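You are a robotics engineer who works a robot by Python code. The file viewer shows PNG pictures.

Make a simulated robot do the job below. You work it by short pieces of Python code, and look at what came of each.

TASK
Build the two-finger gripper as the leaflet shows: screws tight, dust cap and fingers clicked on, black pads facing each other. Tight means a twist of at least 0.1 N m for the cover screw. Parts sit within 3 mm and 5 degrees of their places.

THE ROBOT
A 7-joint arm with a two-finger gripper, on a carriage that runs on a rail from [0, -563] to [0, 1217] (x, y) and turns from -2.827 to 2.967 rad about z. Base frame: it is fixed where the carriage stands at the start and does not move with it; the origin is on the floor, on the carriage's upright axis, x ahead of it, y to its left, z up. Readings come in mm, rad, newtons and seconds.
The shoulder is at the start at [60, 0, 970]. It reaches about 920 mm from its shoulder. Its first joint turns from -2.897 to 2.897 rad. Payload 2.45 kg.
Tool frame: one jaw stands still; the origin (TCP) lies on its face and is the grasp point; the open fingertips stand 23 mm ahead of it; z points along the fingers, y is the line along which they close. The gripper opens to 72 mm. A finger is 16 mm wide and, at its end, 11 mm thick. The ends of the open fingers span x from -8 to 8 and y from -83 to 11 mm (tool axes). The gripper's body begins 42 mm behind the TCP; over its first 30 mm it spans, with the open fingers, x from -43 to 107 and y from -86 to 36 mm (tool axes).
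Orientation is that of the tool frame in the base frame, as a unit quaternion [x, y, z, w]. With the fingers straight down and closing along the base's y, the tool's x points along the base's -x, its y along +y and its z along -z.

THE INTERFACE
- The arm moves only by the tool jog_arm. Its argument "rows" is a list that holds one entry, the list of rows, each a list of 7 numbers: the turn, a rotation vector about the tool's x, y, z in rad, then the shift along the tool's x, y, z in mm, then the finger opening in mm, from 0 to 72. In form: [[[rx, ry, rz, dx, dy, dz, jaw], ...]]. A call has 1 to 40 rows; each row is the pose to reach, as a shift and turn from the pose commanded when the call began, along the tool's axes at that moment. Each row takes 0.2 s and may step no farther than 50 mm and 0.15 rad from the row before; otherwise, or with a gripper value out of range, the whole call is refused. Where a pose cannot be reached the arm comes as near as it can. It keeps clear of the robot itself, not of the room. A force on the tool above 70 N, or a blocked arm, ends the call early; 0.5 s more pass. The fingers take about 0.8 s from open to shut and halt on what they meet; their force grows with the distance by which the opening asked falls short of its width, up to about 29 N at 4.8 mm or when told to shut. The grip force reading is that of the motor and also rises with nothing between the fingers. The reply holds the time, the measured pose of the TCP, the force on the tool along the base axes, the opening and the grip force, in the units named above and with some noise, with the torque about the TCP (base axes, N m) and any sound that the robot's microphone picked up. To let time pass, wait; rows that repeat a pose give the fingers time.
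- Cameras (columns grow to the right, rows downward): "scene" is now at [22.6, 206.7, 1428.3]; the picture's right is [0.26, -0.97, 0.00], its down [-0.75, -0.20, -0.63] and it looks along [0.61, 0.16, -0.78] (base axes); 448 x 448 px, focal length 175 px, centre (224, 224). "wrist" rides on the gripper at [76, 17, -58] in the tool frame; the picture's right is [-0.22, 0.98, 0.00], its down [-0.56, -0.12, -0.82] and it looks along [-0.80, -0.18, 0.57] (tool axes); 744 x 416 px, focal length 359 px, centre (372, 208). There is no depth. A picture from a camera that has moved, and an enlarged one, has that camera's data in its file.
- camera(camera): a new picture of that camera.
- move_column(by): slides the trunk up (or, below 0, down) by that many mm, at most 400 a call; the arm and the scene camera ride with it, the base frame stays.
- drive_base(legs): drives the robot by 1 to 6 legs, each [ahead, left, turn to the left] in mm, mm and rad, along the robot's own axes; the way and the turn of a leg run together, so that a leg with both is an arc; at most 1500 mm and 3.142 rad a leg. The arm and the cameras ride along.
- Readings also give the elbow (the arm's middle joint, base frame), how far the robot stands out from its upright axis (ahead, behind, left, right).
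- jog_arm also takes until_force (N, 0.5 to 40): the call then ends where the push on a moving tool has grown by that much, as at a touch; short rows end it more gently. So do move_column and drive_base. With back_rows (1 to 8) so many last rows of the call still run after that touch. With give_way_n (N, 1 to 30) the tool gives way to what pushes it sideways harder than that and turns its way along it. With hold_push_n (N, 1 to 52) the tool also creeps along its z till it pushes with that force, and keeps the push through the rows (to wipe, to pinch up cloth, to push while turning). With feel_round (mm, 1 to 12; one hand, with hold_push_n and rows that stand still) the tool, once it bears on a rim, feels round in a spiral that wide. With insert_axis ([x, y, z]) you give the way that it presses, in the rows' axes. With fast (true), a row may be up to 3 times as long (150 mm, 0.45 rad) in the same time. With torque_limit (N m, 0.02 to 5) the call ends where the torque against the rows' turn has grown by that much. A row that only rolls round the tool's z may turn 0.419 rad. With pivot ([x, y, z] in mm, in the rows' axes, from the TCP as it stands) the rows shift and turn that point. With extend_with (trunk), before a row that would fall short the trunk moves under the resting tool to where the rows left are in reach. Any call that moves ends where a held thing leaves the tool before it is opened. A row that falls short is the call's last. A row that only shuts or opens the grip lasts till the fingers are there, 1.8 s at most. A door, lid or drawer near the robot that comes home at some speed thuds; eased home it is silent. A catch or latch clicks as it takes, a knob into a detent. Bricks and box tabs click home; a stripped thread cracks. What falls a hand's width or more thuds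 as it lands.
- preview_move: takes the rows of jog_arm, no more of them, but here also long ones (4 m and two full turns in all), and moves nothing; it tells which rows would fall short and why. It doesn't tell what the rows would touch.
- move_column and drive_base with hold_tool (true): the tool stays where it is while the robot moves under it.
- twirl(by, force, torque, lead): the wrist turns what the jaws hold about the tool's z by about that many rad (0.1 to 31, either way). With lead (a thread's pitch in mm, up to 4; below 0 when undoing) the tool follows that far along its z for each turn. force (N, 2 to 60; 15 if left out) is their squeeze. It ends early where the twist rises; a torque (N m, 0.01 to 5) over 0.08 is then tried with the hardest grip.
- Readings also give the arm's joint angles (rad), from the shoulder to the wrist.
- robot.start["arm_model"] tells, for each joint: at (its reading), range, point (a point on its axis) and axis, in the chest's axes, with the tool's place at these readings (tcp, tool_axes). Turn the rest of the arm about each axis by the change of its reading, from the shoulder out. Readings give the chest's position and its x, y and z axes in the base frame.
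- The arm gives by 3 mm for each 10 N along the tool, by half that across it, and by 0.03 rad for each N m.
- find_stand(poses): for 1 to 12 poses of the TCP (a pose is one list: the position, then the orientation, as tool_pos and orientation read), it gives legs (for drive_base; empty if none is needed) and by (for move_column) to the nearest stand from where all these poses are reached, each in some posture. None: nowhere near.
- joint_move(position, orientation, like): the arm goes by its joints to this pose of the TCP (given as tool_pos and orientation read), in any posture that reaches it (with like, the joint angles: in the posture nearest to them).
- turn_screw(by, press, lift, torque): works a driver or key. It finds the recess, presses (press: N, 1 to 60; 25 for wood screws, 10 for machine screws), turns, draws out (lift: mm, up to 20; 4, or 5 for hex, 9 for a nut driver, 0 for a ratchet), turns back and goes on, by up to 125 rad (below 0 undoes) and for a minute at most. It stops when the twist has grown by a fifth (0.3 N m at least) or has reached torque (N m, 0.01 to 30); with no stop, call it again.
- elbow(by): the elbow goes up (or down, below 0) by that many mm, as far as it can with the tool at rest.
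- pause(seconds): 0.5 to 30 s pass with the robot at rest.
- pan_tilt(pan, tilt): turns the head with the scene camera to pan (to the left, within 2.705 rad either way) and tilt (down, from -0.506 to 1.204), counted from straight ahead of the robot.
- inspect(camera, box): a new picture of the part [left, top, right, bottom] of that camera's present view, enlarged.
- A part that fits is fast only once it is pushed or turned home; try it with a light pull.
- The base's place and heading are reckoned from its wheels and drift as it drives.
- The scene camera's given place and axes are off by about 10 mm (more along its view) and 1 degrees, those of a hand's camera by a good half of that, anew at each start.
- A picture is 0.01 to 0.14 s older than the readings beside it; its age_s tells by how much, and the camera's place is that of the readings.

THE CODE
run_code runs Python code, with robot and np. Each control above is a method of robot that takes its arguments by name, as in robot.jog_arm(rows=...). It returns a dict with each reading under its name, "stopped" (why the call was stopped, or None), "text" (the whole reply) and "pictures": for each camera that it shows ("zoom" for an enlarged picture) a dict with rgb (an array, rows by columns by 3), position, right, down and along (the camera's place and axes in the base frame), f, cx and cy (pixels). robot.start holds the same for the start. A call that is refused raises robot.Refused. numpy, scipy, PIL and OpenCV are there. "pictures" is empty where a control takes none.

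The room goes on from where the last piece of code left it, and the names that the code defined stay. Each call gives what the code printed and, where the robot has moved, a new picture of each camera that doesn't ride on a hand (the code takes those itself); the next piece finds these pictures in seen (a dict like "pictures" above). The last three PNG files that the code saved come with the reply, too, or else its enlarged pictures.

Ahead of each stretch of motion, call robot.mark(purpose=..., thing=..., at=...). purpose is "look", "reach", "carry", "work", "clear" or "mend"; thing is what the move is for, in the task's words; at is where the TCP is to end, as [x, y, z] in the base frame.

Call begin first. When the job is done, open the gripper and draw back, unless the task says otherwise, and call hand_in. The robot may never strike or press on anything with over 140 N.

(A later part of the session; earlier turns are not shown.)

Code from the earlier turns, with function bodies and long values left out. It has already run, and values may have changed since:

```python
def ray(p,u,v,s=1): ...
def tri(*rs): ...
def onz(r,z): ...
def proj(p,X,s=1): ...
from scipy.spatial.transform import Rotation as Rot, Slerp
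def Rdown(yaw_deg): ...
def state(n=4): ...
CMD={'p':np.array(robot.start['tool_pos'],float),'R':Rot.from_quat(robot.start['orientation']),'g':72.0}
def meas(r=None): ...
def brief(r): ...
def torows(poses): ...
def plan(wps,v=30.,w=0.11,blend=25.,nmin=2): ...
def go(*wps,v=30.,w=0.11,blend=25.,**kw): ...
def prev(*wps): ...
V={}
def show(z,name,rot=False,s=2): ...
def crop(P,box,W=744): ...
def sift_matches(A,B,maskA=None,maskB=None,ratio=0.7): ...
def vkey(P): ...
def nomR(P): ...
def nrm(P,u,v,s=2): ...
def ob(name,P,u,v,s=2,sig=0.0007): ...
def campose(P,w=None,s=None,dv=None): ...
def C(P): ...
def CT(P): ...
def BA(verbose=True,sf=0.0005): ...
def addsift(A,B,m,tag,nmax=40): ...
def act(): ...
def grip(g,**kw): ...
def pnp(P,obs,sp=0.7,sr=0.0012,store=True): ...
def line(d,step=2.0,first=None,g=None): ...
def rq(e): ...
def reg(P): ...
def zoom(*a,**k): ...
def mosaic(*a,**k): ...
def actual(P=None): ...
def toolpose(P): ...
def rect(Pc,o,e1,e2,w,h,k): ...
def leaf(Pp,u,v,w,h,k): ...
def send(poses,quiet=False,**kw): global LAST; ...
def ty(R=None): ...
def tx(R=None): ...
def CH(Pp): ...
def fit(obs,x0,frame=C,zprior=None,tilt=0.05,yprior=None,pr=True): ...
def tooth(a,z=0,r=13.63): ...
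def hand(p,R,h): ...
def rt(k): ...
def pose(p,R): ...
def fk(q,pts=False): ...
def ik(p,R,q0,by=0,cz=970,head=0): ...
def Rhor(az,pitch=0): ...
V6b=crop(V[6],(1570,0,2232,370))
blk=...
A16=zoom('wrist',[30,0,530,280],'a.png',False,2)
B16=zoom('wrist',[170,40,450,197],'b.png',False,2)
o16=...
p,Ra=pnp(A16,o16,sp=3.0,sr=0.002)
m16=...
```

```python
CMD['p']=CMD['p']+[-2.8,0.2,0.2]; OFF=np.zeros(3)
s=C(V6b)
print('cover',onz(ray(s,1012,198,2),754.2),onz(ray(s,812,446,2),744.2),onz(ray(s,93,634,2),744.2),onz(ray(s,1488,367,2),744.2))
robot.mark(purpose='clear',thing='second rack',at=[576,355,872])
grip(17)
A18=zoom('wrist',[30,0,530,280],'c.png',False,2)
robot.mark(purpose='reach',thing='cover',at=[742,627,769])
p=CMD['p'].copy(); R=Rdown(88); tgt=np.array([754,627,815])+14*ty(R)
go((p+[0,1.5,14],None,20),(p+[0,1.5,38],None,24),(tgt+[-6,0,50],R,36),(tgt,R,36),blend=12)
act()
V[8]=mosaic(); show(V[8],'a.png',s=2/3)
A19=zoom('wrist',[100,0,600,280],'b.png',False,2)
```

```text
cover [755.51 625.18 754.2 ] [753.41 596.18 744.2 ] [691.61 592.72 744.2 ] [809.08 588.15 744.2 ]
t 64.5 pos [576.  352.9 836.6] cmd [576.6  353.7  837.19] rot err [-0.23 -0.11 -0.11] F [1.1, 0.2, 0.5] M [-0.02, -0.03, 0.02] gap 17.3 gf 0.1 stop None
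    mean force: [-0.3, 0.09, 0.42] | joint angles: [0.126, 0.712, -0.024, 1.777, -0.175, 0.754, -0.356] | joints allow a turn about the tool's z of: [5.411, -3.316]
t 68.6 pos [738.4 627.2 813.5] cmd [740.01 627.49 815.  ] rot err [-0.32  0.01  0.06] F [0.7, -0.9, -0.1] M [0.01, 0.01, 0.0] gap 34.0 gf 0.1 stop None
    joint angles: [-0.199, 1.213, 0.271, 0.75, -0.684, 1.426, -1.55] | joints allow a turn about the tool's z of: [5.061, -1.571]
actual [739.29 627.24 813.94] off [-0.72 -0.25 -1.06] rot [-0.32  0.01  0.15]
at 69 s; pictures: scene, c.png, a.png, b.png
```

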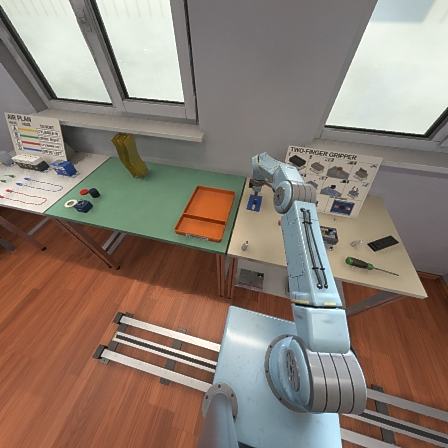

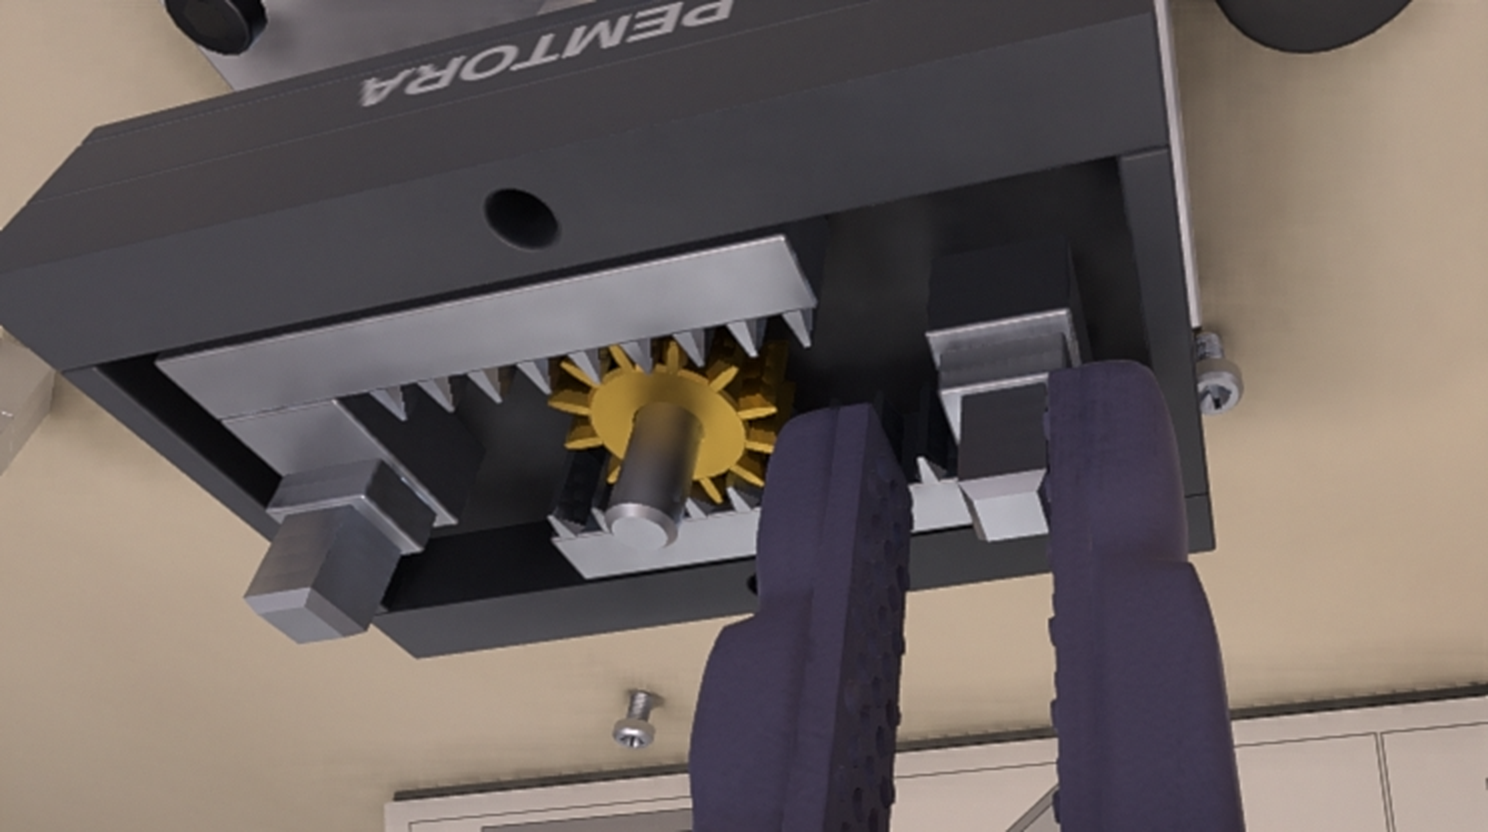

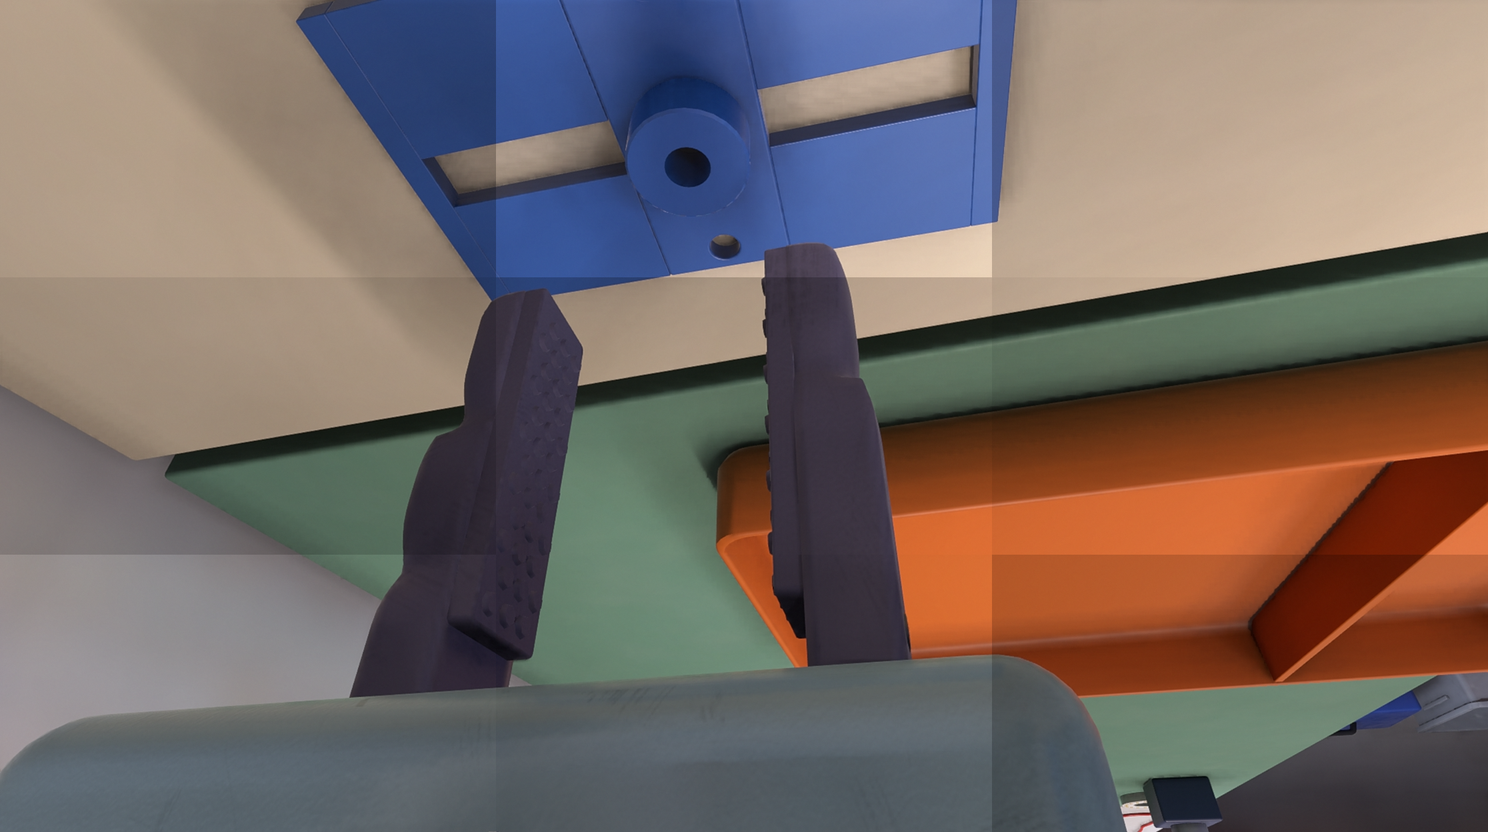

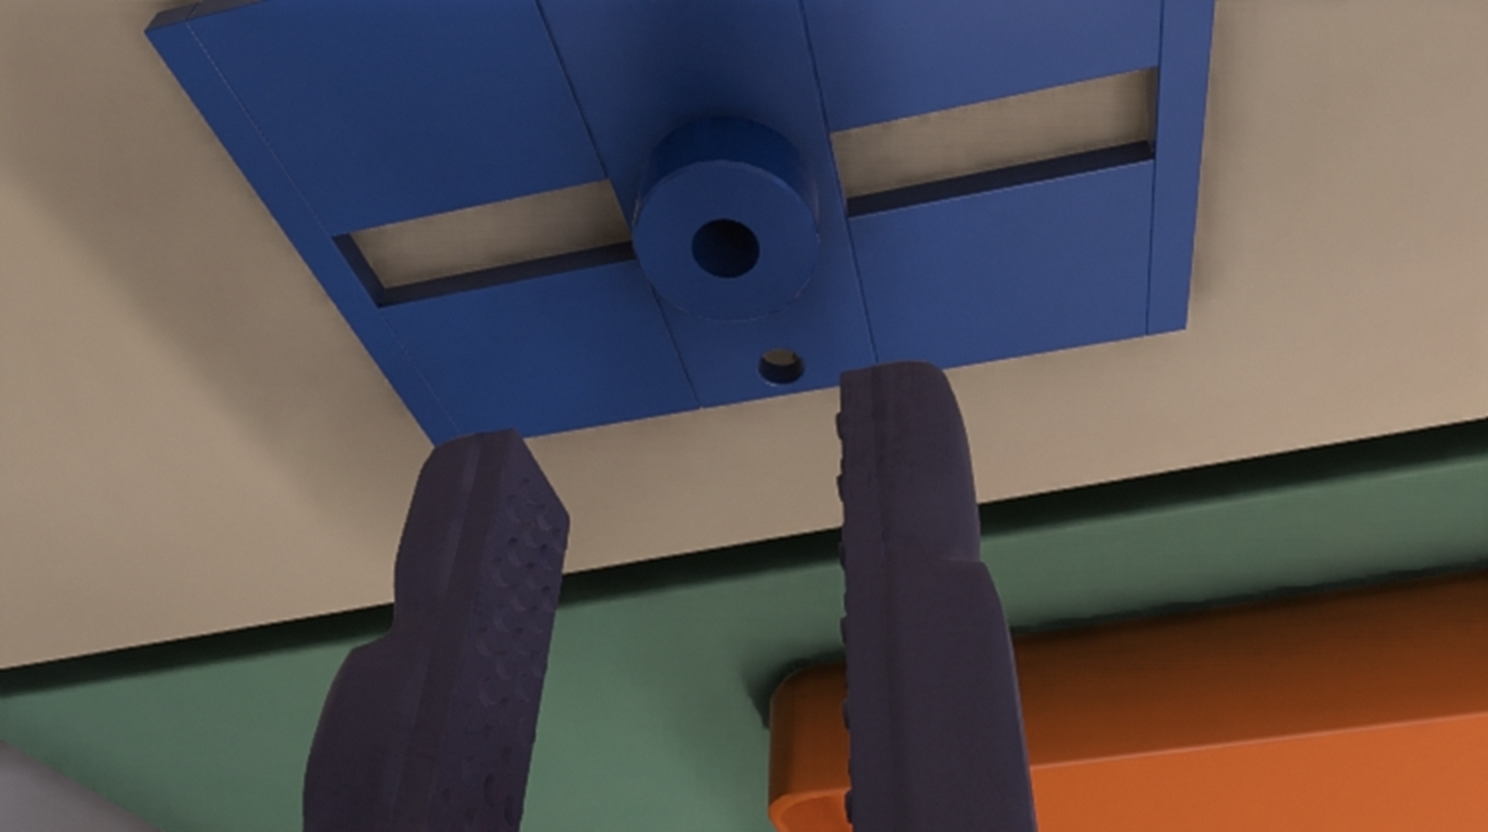

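```python
mc=[([-36,-62,4],A19,145,33),([36,62,4],A19,1187,329),([-6.15,-56,4],A19,331,236),([6.15,-56,4],A19,379,307),([-6.15,-15,4],A19,609,179),([-6.15,15,4],A19,830,132),([6.15,15,4],A19,848,218),([-6.15,56,4],A19,1158,66),([6.15,56,4],A19,1154,159),([30,0,4],A19,781,367)]
x=fit(mc,[755,626,740,88],zprior=(740.2,1))
for h in (14,15,16): print(h,onz(ray(C(A19),726,249,2),x[2]+h))
a=onz(ray(C(A19),634,241,2),x[2]+15);b=onz(ray(C(A19),819,241,2),x[2]+15); print('boss dia',np.linalg.norm(a-b))
xc=x; p,Ra=actual(); off=(p-CMD['p'])
R=Rdown(x[3]); tgt=x[:3]+[0,0,4+2.0+23]+13.0*ty(R)-off
go((tgt+[0,0,18]+1.0*ty(R),R,34),(tgt,R,34),v=18,blend=6)
act()
grip(0)
A20=zoom('wrist',[60,0,680,347],'a.png',False,2)
```

```text
fit [754.41 626.33 740.16  87.86   0.     0.  ] sd [0.05 0.08 0.12 0.06 0.05 0.05] res [1.41 0.66 1.44 0.31 0.6  2.01 1.2  0.69 0.98 0.63]
14 [754.75 627.12 754.16]
15 [754.49 626.46 755.16]
16 [754.23 625.8  756.16]
boss dia 23.823606406327237
t 69.9 pos [742.1 625.3 769.8] cmd [742.14 627.06 770.21] rot err [-0.32  0.01  0.19] F [0.3, -0.6, 0.6] M [0.02, 0.01, 0.02] gap 34.0 gf 0.1 stop None
    joint angles: [-0.201, 1.286, 0.269, 0.726, -0.674, 1.365, -1.527] | joints allow a turn about the tool's z of: [5.061, -1.571]
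actual [743.11 625.34 769.32] off [ 0.98 -1.73 -0.9 ] rot [-0.33  0.04  0.16]
t 70.7 pos [742.3 625.3 769.9] cmd [742.14 627.06 770.21] rot err [-0.41 -0.07  0.19] F [-0.8, -0.6, 1.1] M [0.01, 0.03, -0.01] gap 23.2 gf 28.9 stop None
    mean force: [0.12, -0.08, 0.27] | joint angles: [-0.201, 1.286, 0.269, 0.726, -0.674, 1.365, -1.527] | joints allow a turn about the tool's z of: [5.061, -1.571]
at 71 s; pictures: scene, a.png
```

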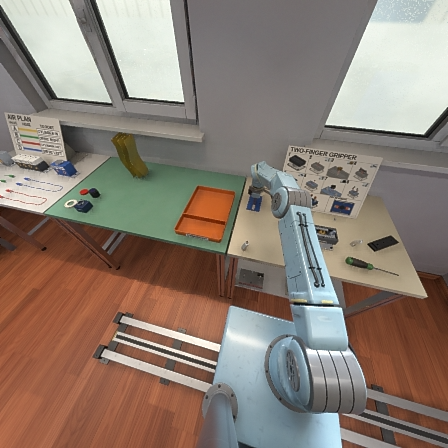

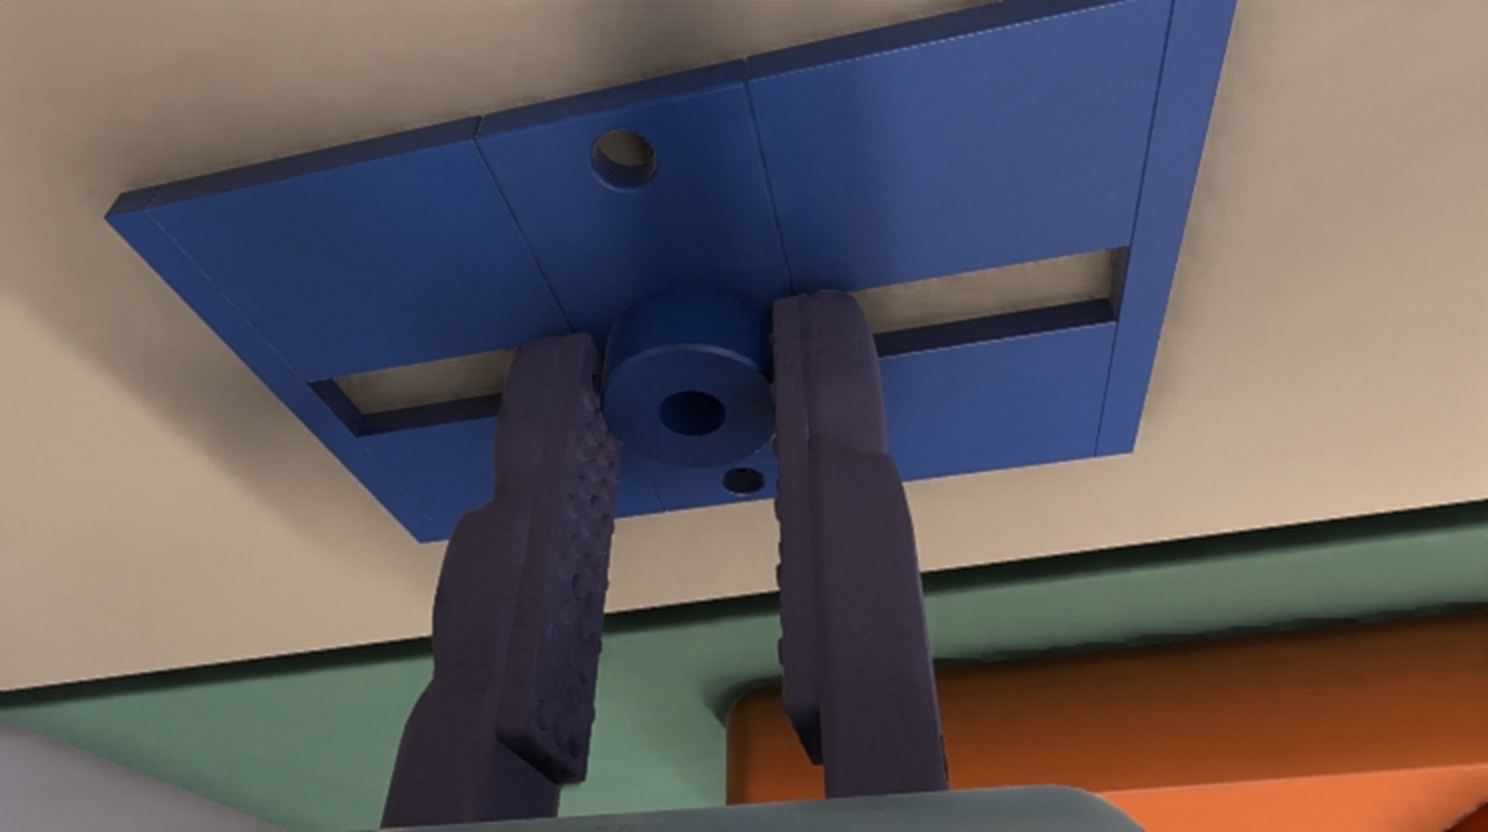

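```python
mc=[([-36,-62,4],A20,104,217),([36,62,4],A20,1134,451),([36,-62,4],A20,420,543),([-6.15,-56,4],A20,308,383),([6.15,-56,4],A20,357,436),([-6.15,56,4],A20,1129,245),([6.15,56,4],A20,1116,320),([30,0,4],A20,743,481),([-30,0,4],A20,624,160),([0,0,15],A20,692,413)]
cover_h=fit(mc,[0,-12,-29,0],CH,tilt=0.5)
robot.mark(purpose='carry',thing='cover',at=[574,318,835])
R=Rdown(-cover_h[3]); tgt=np.array([575.2,306.6,832])-Rot.from_euler('z',-cover_h[3],degrees=True).apply(cover_h[:3])
p=CMD['p'].copy()
go((p+[-3,0,40],None,0),([680,560,875],Rdown(65),0),(tgt+[0,4,22],R,0),(tgt,R,0),blend=14)
act()
A21=zoom('wrist',[60,0,680,347],'a.png',False,2)
```

```text
fit [  0.85 -11.94 -28.85  -0.15   0.09  -0.33] sd [0.07 0.05 0.07 0.07 0.08 0.12] res [0.58 1.77 0.9  0.98 0.6  0.34 0.8  0.82 0.47 0.86]
t 74.9 pos [573.4 318.4 860.1] cmd [574.32 318.54 860.85] rot err [-0.    0.11 -0.04] F [-0.4, 0.1, -1.2] M [-0.01, 0.01, 0.01] gap 23.2 gf 28.7 stop None
    joint angles: [0.194, 0.681, -0.024, 1.749, -0.19, 0.831, -0.454] | joints allow a turn about the tool's z of: [5.411, -3.142]
actual [573.55 317.88 860.07] off [-0.76 -0.66 -0.79] rot [ 0.04  0.11 -0.06]
at 75 s; pictures: scene, a.png
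```

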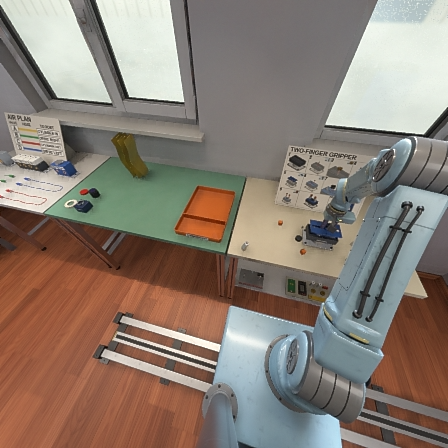

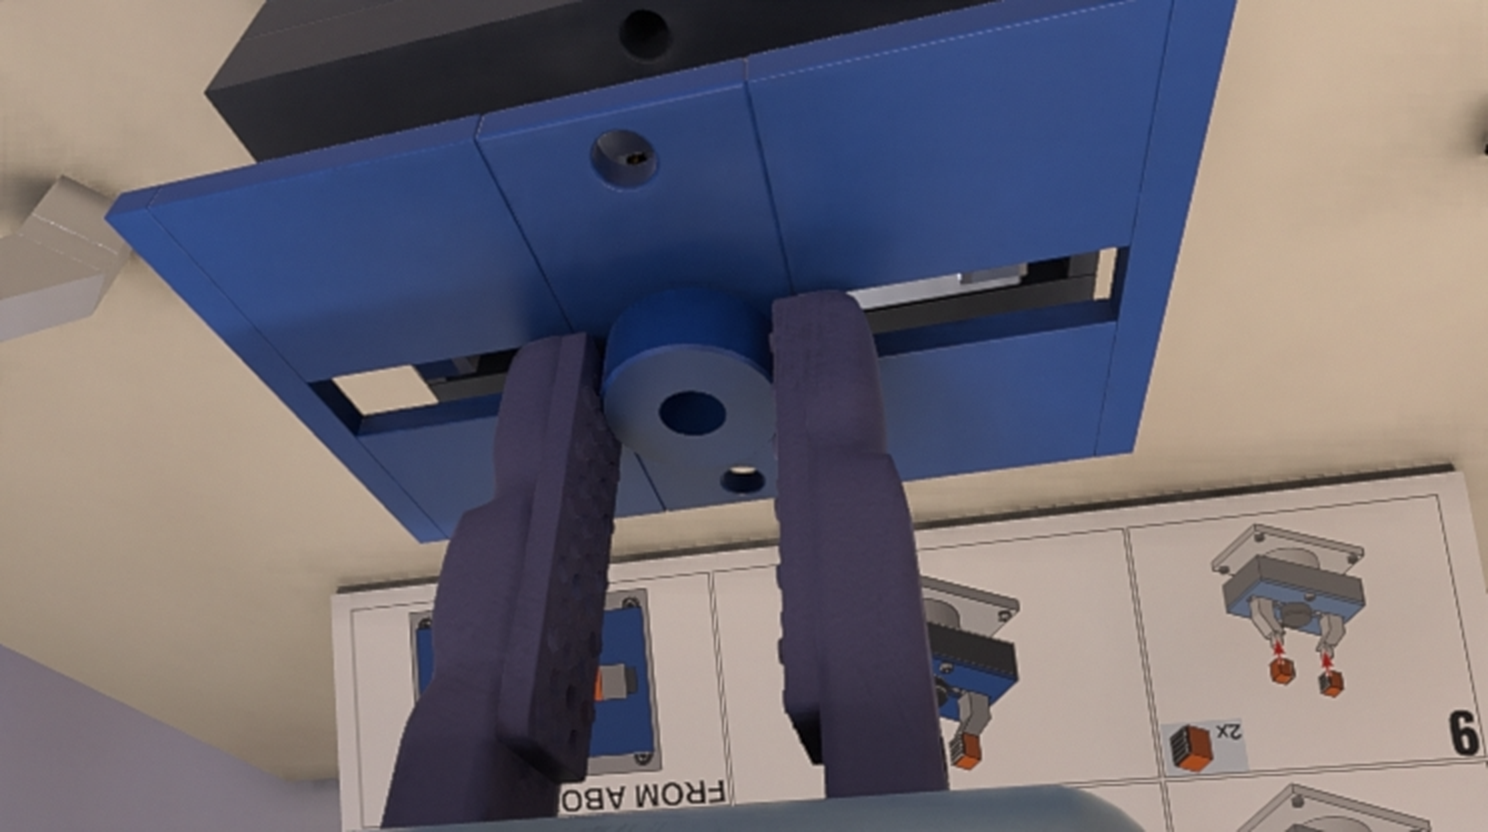

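```python
p,Ra=pnp(A21,[('front hole',A21,645,35),('house top FR',A21,203.5,93),('fA b2',A21,62,176),('fA k3',A21,105,273)],sp=0.8)
b=hand(p,Ra,cover_h[:3]); d=np.array([575.2,307.05,821.5])-b; print(b,d)
r=send(line([0,0,d[2]+3],3.5,first=[d[0],d[1],-3]),until_force=4)
act()
A22=zoom('wrist',[60,0,680,347],'a.png',False,2)
B22=zoom('wrist',[90,0,390,168],'b.png',False,2)
```

```text
pnp dv [ 0.16  0.52 -0.67] [ 0.08  0.01 -0.03] res [ 0.21  0.85 -0.59 -0.58  0.69 -0.69  0.1  -0.02]
[574.52 306.52 830.52] [ 0.68  0.53 -9.02]
t 76.0 pos [574.6 319.  849.9] cmd [575.   319.07 851.84] rot err [ 0.    0.   -0.04] F [-0.1, 0.1, -1.9] M [0.05, -0.02, 0.0] gap 23.2 gf 28.6 stop None
    joint angles: [0.194, 0.698, -0.024, 1.751, -0.183, 0.806, -0.449] | joints allow a turn about the tool's z of: [5.411, -3.142]
actual [574.22 317.83 850.12] off [-0.78 -1.24 -1.72] rot [0.03 0.02 0.02]
at 76 s; pictures: scene, a.png, b.png
```

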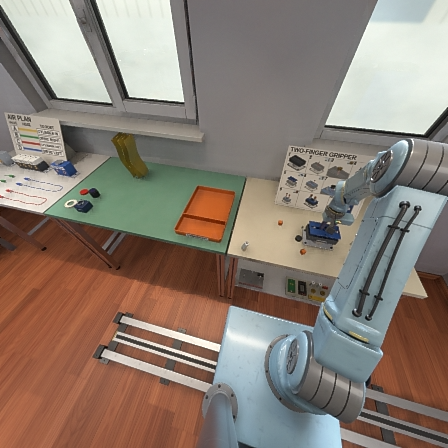

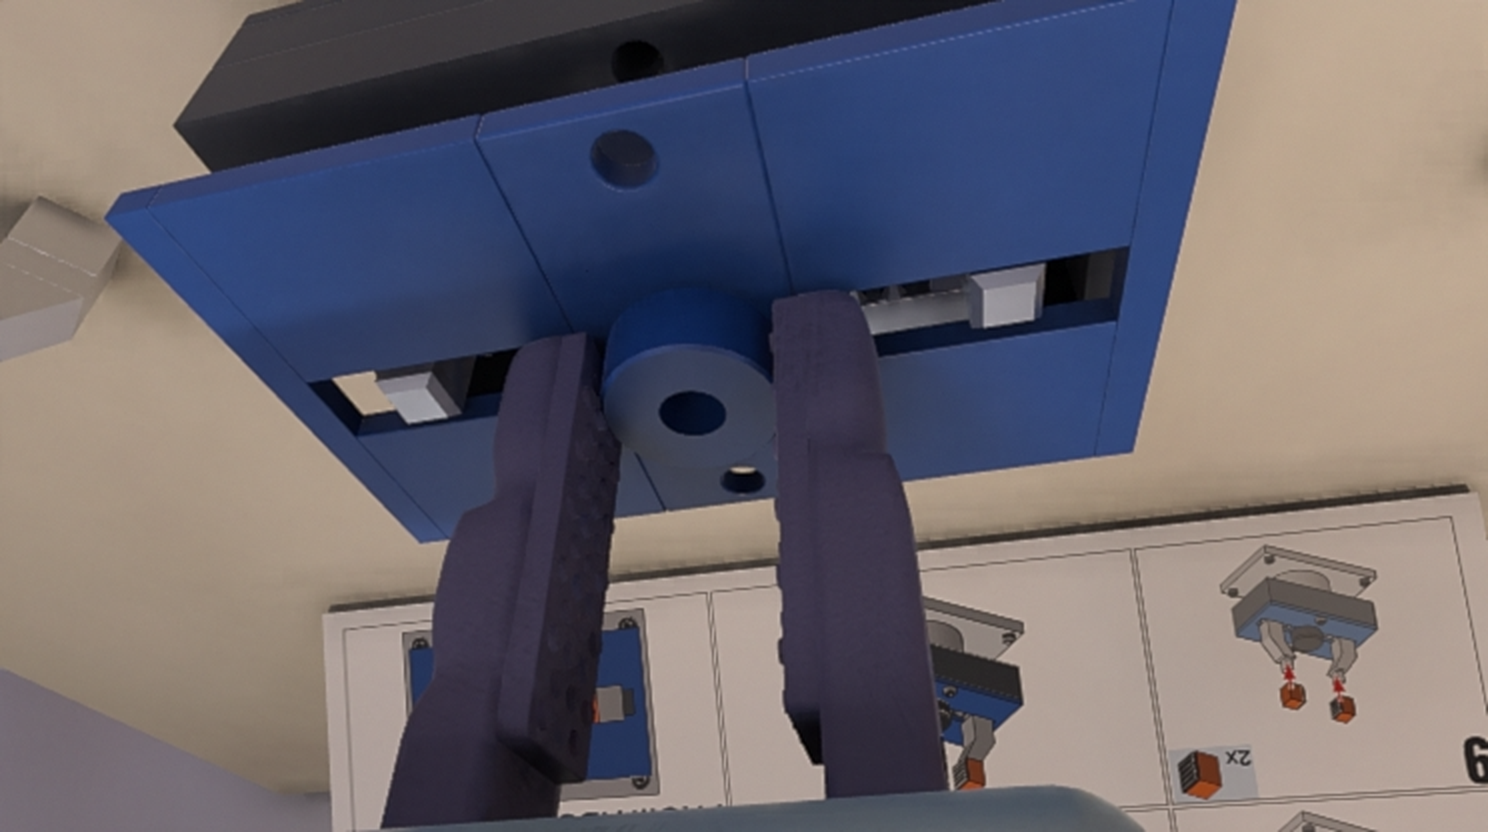

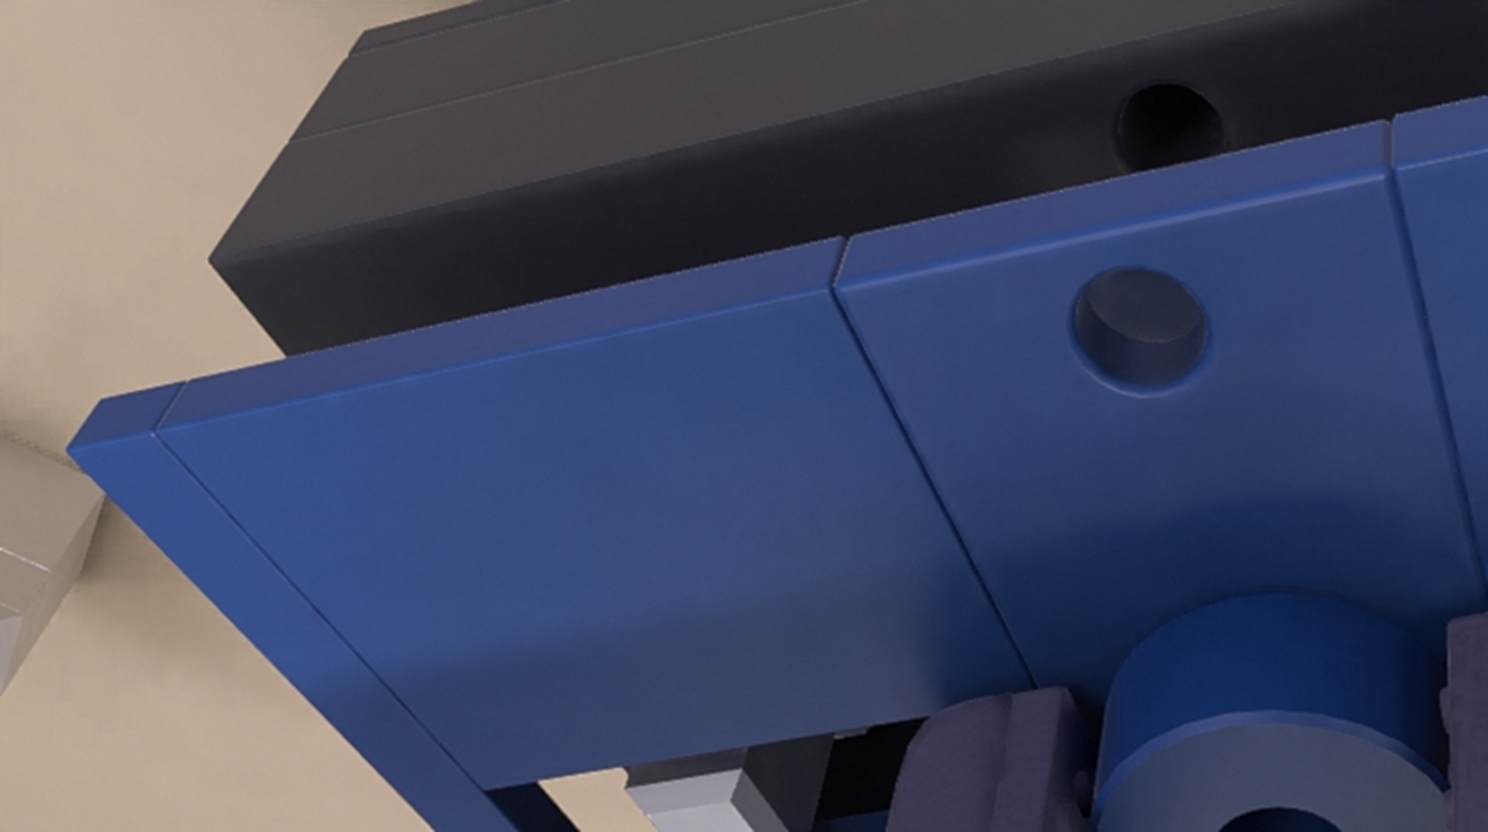

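```python
p,Ra=pnp(A22,[('front hole',B22,1170,133),('house top FR',B22,207,259),('fA b2',A22,42,197),('fA k3',A22,84,297)],sp=0.8)
b=hand(p,Ra,cover_h[:3]); d=np.array([575.3,307.05,805.5])-b; print(b,d)
print(onz(ray(C(A22),417,406,2),825.9),onz(ray(C(A22),1008,310,2),825.9))
r=send(line([0,0,d[2]-2.5],1.3,first=[d[0],d[1],-0.3]),until_force=5)
act()
A23=zoom('wrist',[60,0,680,347],'a.png',False,2)
```

```text
pnp dv [ 0.41  0.46 -0.12] [ 0.05  0.04 -0.14] res [ 0.21  1.74  0.16 -1.22 -1.13 -1.19  0.62  0.14]
[575.45 306.39 821.13] [ -0.15   0.66 -15.63]
[576.27 263.86 825.9 ] [576.26 348.18 825.9 ]
t 77.6 pos [575.2 318.3 849.1] cmd [574.84 319.73 849.42] rot err [ 0.    0.   -0.04] F [0.2, 0.2, 0.4] M [0.0, 0.0, 0.0] gap 23.2 gf 29.1 stop stopped in row 5: the force on the tool changed by as much as was asked; the commanded pose now lies on the row's line, as far along as the tool got
    joint angles: [0.192, 0.7, -0.024, 1.752, -0.183, 0.805, -0.445] | joints allow a turn about the tool's z of: [5.411, -3.142] | stopped in row 5: the force on the tool changed by as much as was asked; the commanded pose now lies on the row's line, as far along as the tool got
actual [574.98 318.44 848.69] off [ 0.13 -1.29 -0.73] rot [ 0.07  0.03 -0.08]
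at 78 s; pictures: scene, a.png
```

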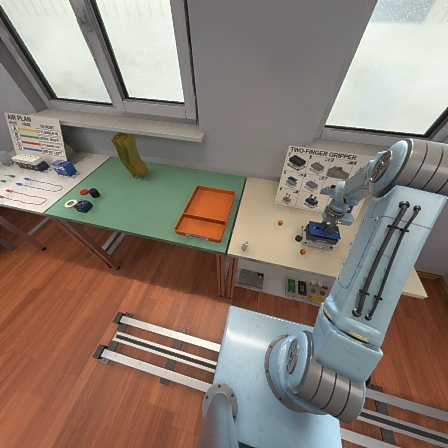

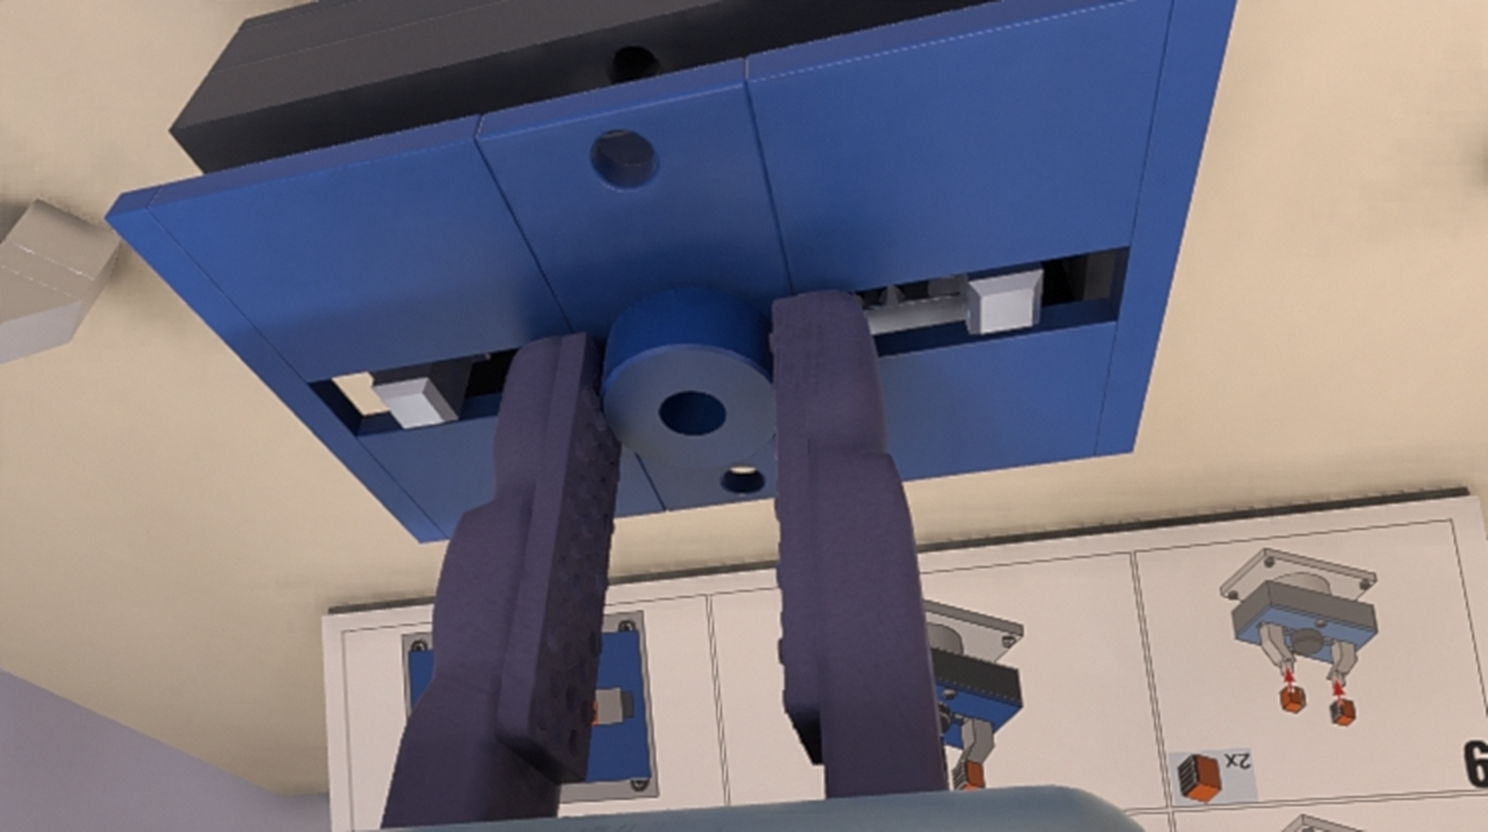

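```python
p,Ra=pnp(A18,[('front hole',A18,521,219),('in FR',A18,95,365),('in FL',A18,1120,156),('house top BL',A18,1215,548),('house top BR',A18,417,659),('screw1',A18,634,740)],sp=2.0)
print(onz(ray(C(A18),1012,517,2),825.9),onz(ray(C(A18),306,624,2),825.9),onz(ray(C(A18),641,534,2),820.2))
xB3=fit([([0,0,33.5],A18,1012,517),([4.3,4.3,32],A18,958,482),([-23.4,67.1,13],A18,586,578),([-14.6,67.1,13],A18,551,539),(blk[0],A18,926,333),(blk[1],A18,1069,309),(rt(8),A18,549,515),(rt(0),A18,922,456)],[575,349,792,180],zprior=(792.4,0.3))
xA3=fit([([0,0,33.5],A18,306,624),([-23.4,67.1,13],A18,783,235),([-14.6,67.1,13],A18,816,305),([-23.4,-7.6,13],A18,154,361),(rt(8),A18,808,346),(rt(0),A18,404,420),([-4.3,-4.3,32],A18,244,599)],[575,264,792,0],zprior=(792.4,0.3))
B23=zoom('wrist',[100,0,390,162],'a.png',False,2)
C23=zoom('wrist',[180,85,540,205],'b.png',False,2)
```

```text
pnp dv [0.43 0.88 0.04] [ 0.03  0.   -0.01] res [-0.07 -0.58  0.72  0.77 -0.79 -0.45  1.23  1.35 -0.42 -0.48 -0.89 -0.79]
[575.43 348.62 825.9 ] [576.01 264.83 825.9 ] [575.67 306.14 820.2 ]
fit [575.02 348.7  792.38 180.04   0.05   0.02] sd [0.18 0.08 0.17 0.1  0.05 0.05] res [2.57 1.76 1.59 2.12 1.35 0.38 2.36 0.63]
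fit [576.36 263.77 792.13   0.17   0.02   0.01] sd [0.09 0.12 0.12 0.09 0.05 0.05] res [4.45 1.74 2.2  3.69 3.33 2.04 2.12]
at 78 s; pictures: a.png, b.png
```

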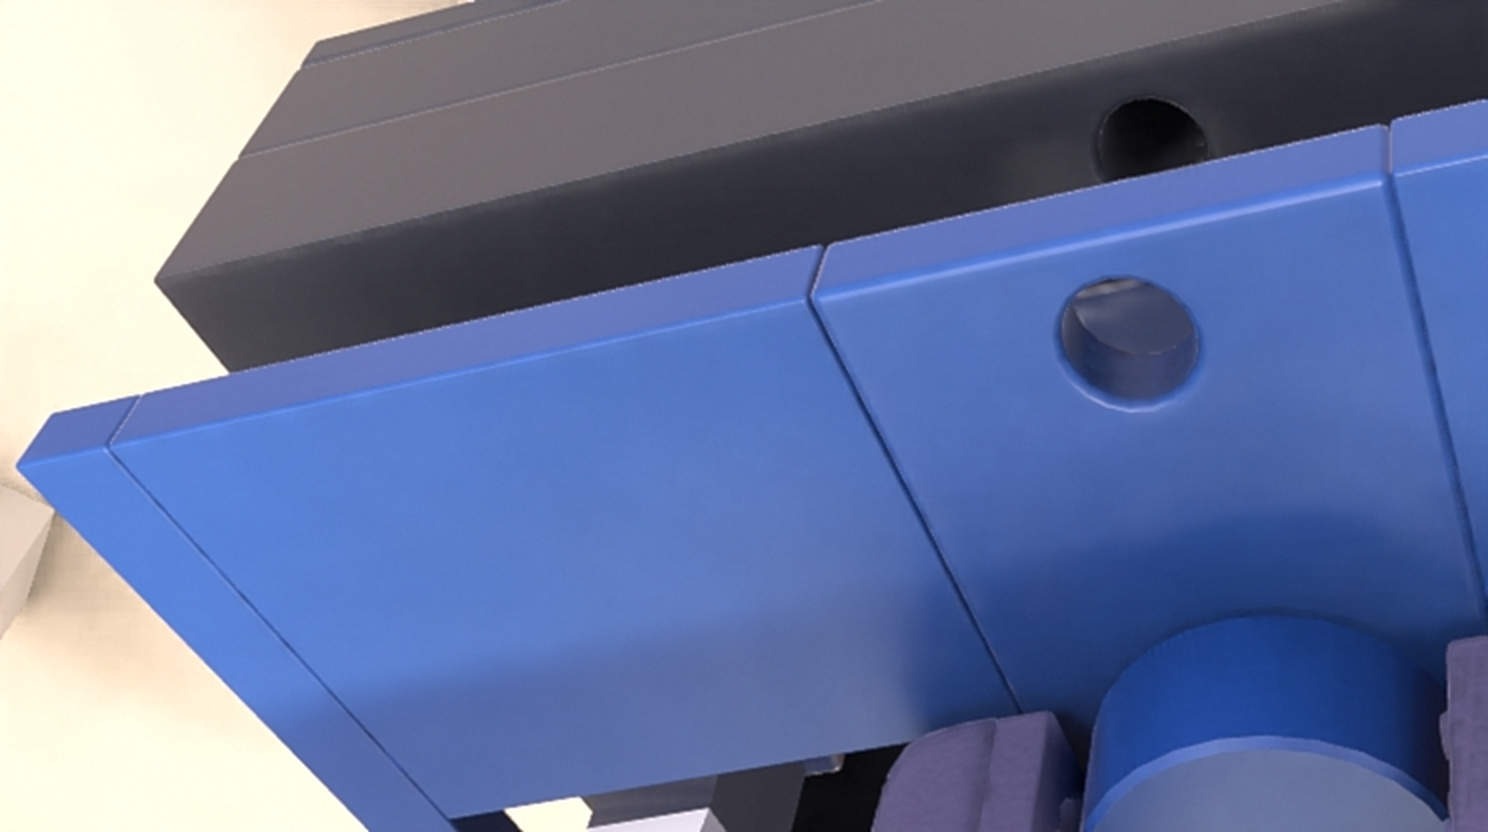

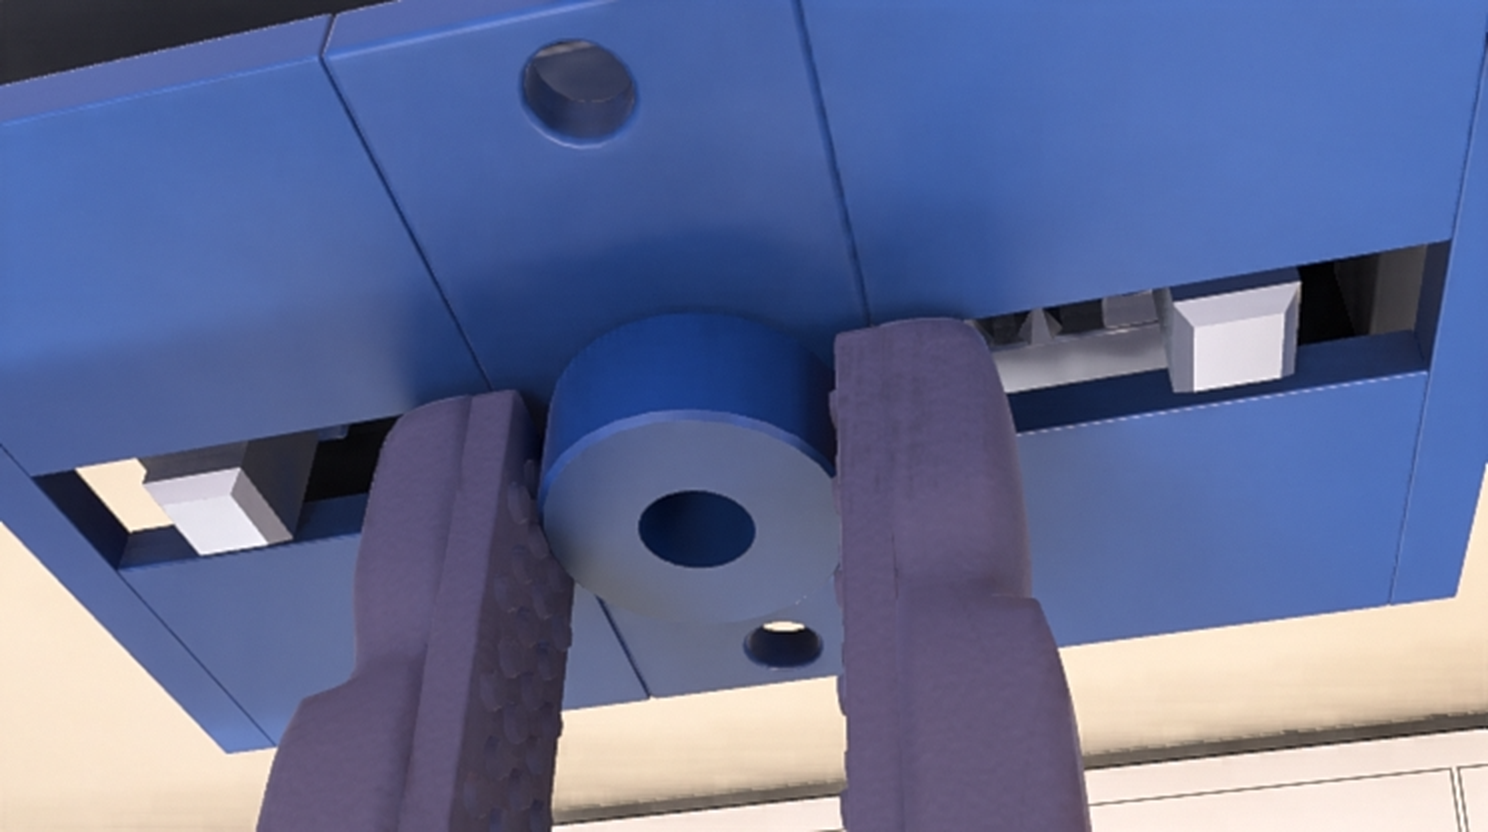

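```python
p,Ra=pnp(A23,[('front hole',B23,1151,149),('house top FR',B23,153,278),([576.0,264.5,825.9],C23,221,522),([575.4,348.6,825.9],C23,1237,352)],sp=1.0,sr=0.002)
b=hand(p,Ra,cover_h[:3]); d=np.array([575.55,306.35,805.5])-b; print(b,d)
if np.linalg.norm(d[:2])<1.5:
    r=send(line([0,0,d[2]-3.5],1.3,first=[d[0],d[1],0]),until_force=8)
    act()
    A24=zoom('wrist',[60,0,680,347],'a.png',False,2)
```

```text
pnp dv [-0.65  0.51  0.78] [-0.   -0.   -0.03] res [-0.46  2.07 -0.09 -0.62 -0.59 -0.71  1.13 -0.9 ]
[575.18 307.04 820.61] [  0.37  -0.69 -15.11]
t 79.3 pos [574.2 318.4 848.2] cmd [575.22 319.04 848.51] rot err [ 0.    0.   -0.15] F [0.6, -0.6, -1.1] M [-0.02, -0.03, -0.02] gap 23.2 gf 28.8 stop stopped in row 6: the force on the tool changed by as much as was asked; the commanded pose now lies on the row's line, as far along as the tool got
    joint angles: [0.19, 0.7, -0.026, 1.754, -0.183, 0.798, -0.442] | joints allow a turn about the tool's z of: [5.411, -3.142] | stopped in row 6: the force on the tool changed by as much as was asked; the commanded pose now lies on the row's line, as far along as the tool got
actual [573.72 318.56 848.67] off [-1.5  -0.48  0.16] rot [-0.03 -0.04 -0.08]
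at 79 s; pictures: scene, a.png
```

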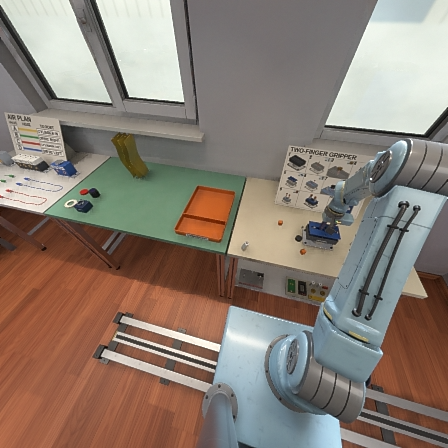

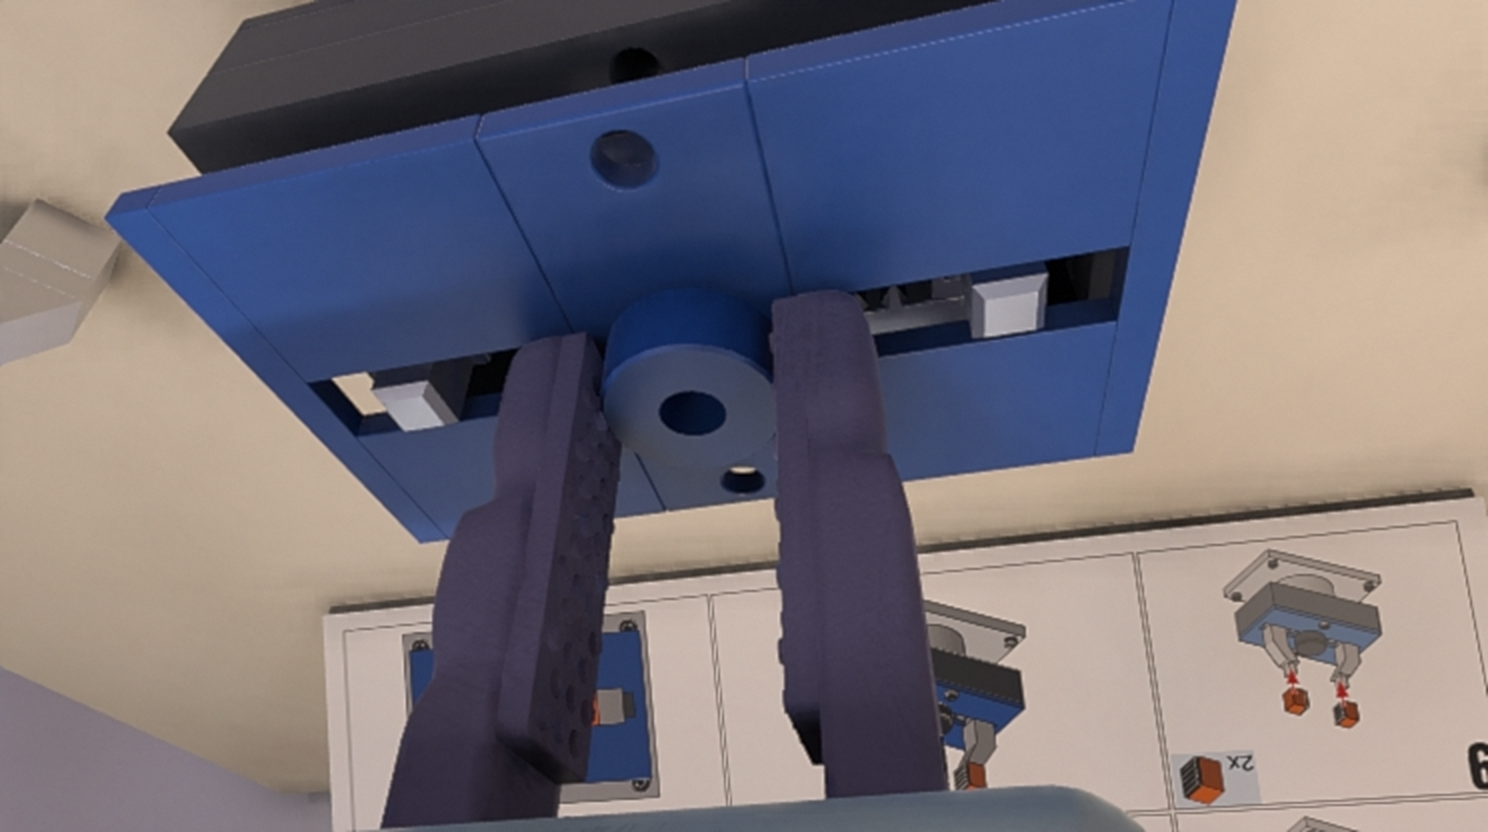

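```python
p,Ra=pnp(A24,[('front hole',A24,635,72),('house top FR',A24,167,131),([576.0,264.5,825.9],A24,412,414)],sp=1.0,sr=0.002)
print(hand(p,Ra,cover_h[:3]))
robot.mark(purpose='work',thing='cover',at=[574,318,834.5])
def still(n): return [(CMD['p'].copy(),CMD['R'],CMD['g'])]*n
r=send(still(3),hold_push_n=10,feel_round=1.5)
act()
A25=zoom('wrist',[60,0,680,347],'a.png',False,2)
```

```text
pnp dv [ 0.98  0.24 -0.41] [-0.06  0.13 -0.01] res [-0.3   1.69 -2.31 -0.08  3.01 -1.89]
[575.51 306.81 819.42]
t 97.0 pos [574.1 316.  834. ] cmd [574.3 316.8 834.3] rot err [ 0.   -0.11 -0.15] F [1.8, 0.2, 7.1] M [-0.05, 0.12, -0.03] gap 23.2 gf 29.0 stop None
    mean force: [-0.19, -0.12, 6.43] | joint angles: [0.195, 0.724, -0.023, 1.759, -0.175, 0.759, -0.431] | joints allow a turn about the tool's z of: [5.411, -3.142] | the tool went since the first touch: [-0.7, -0.9, -0.9]
actual [573.92 317.22 834.15] off [-0.38  0.42 -0.15] rot [-0.02 -0.17 -0.12]
at 97 s; pictures: scene, a.png
```

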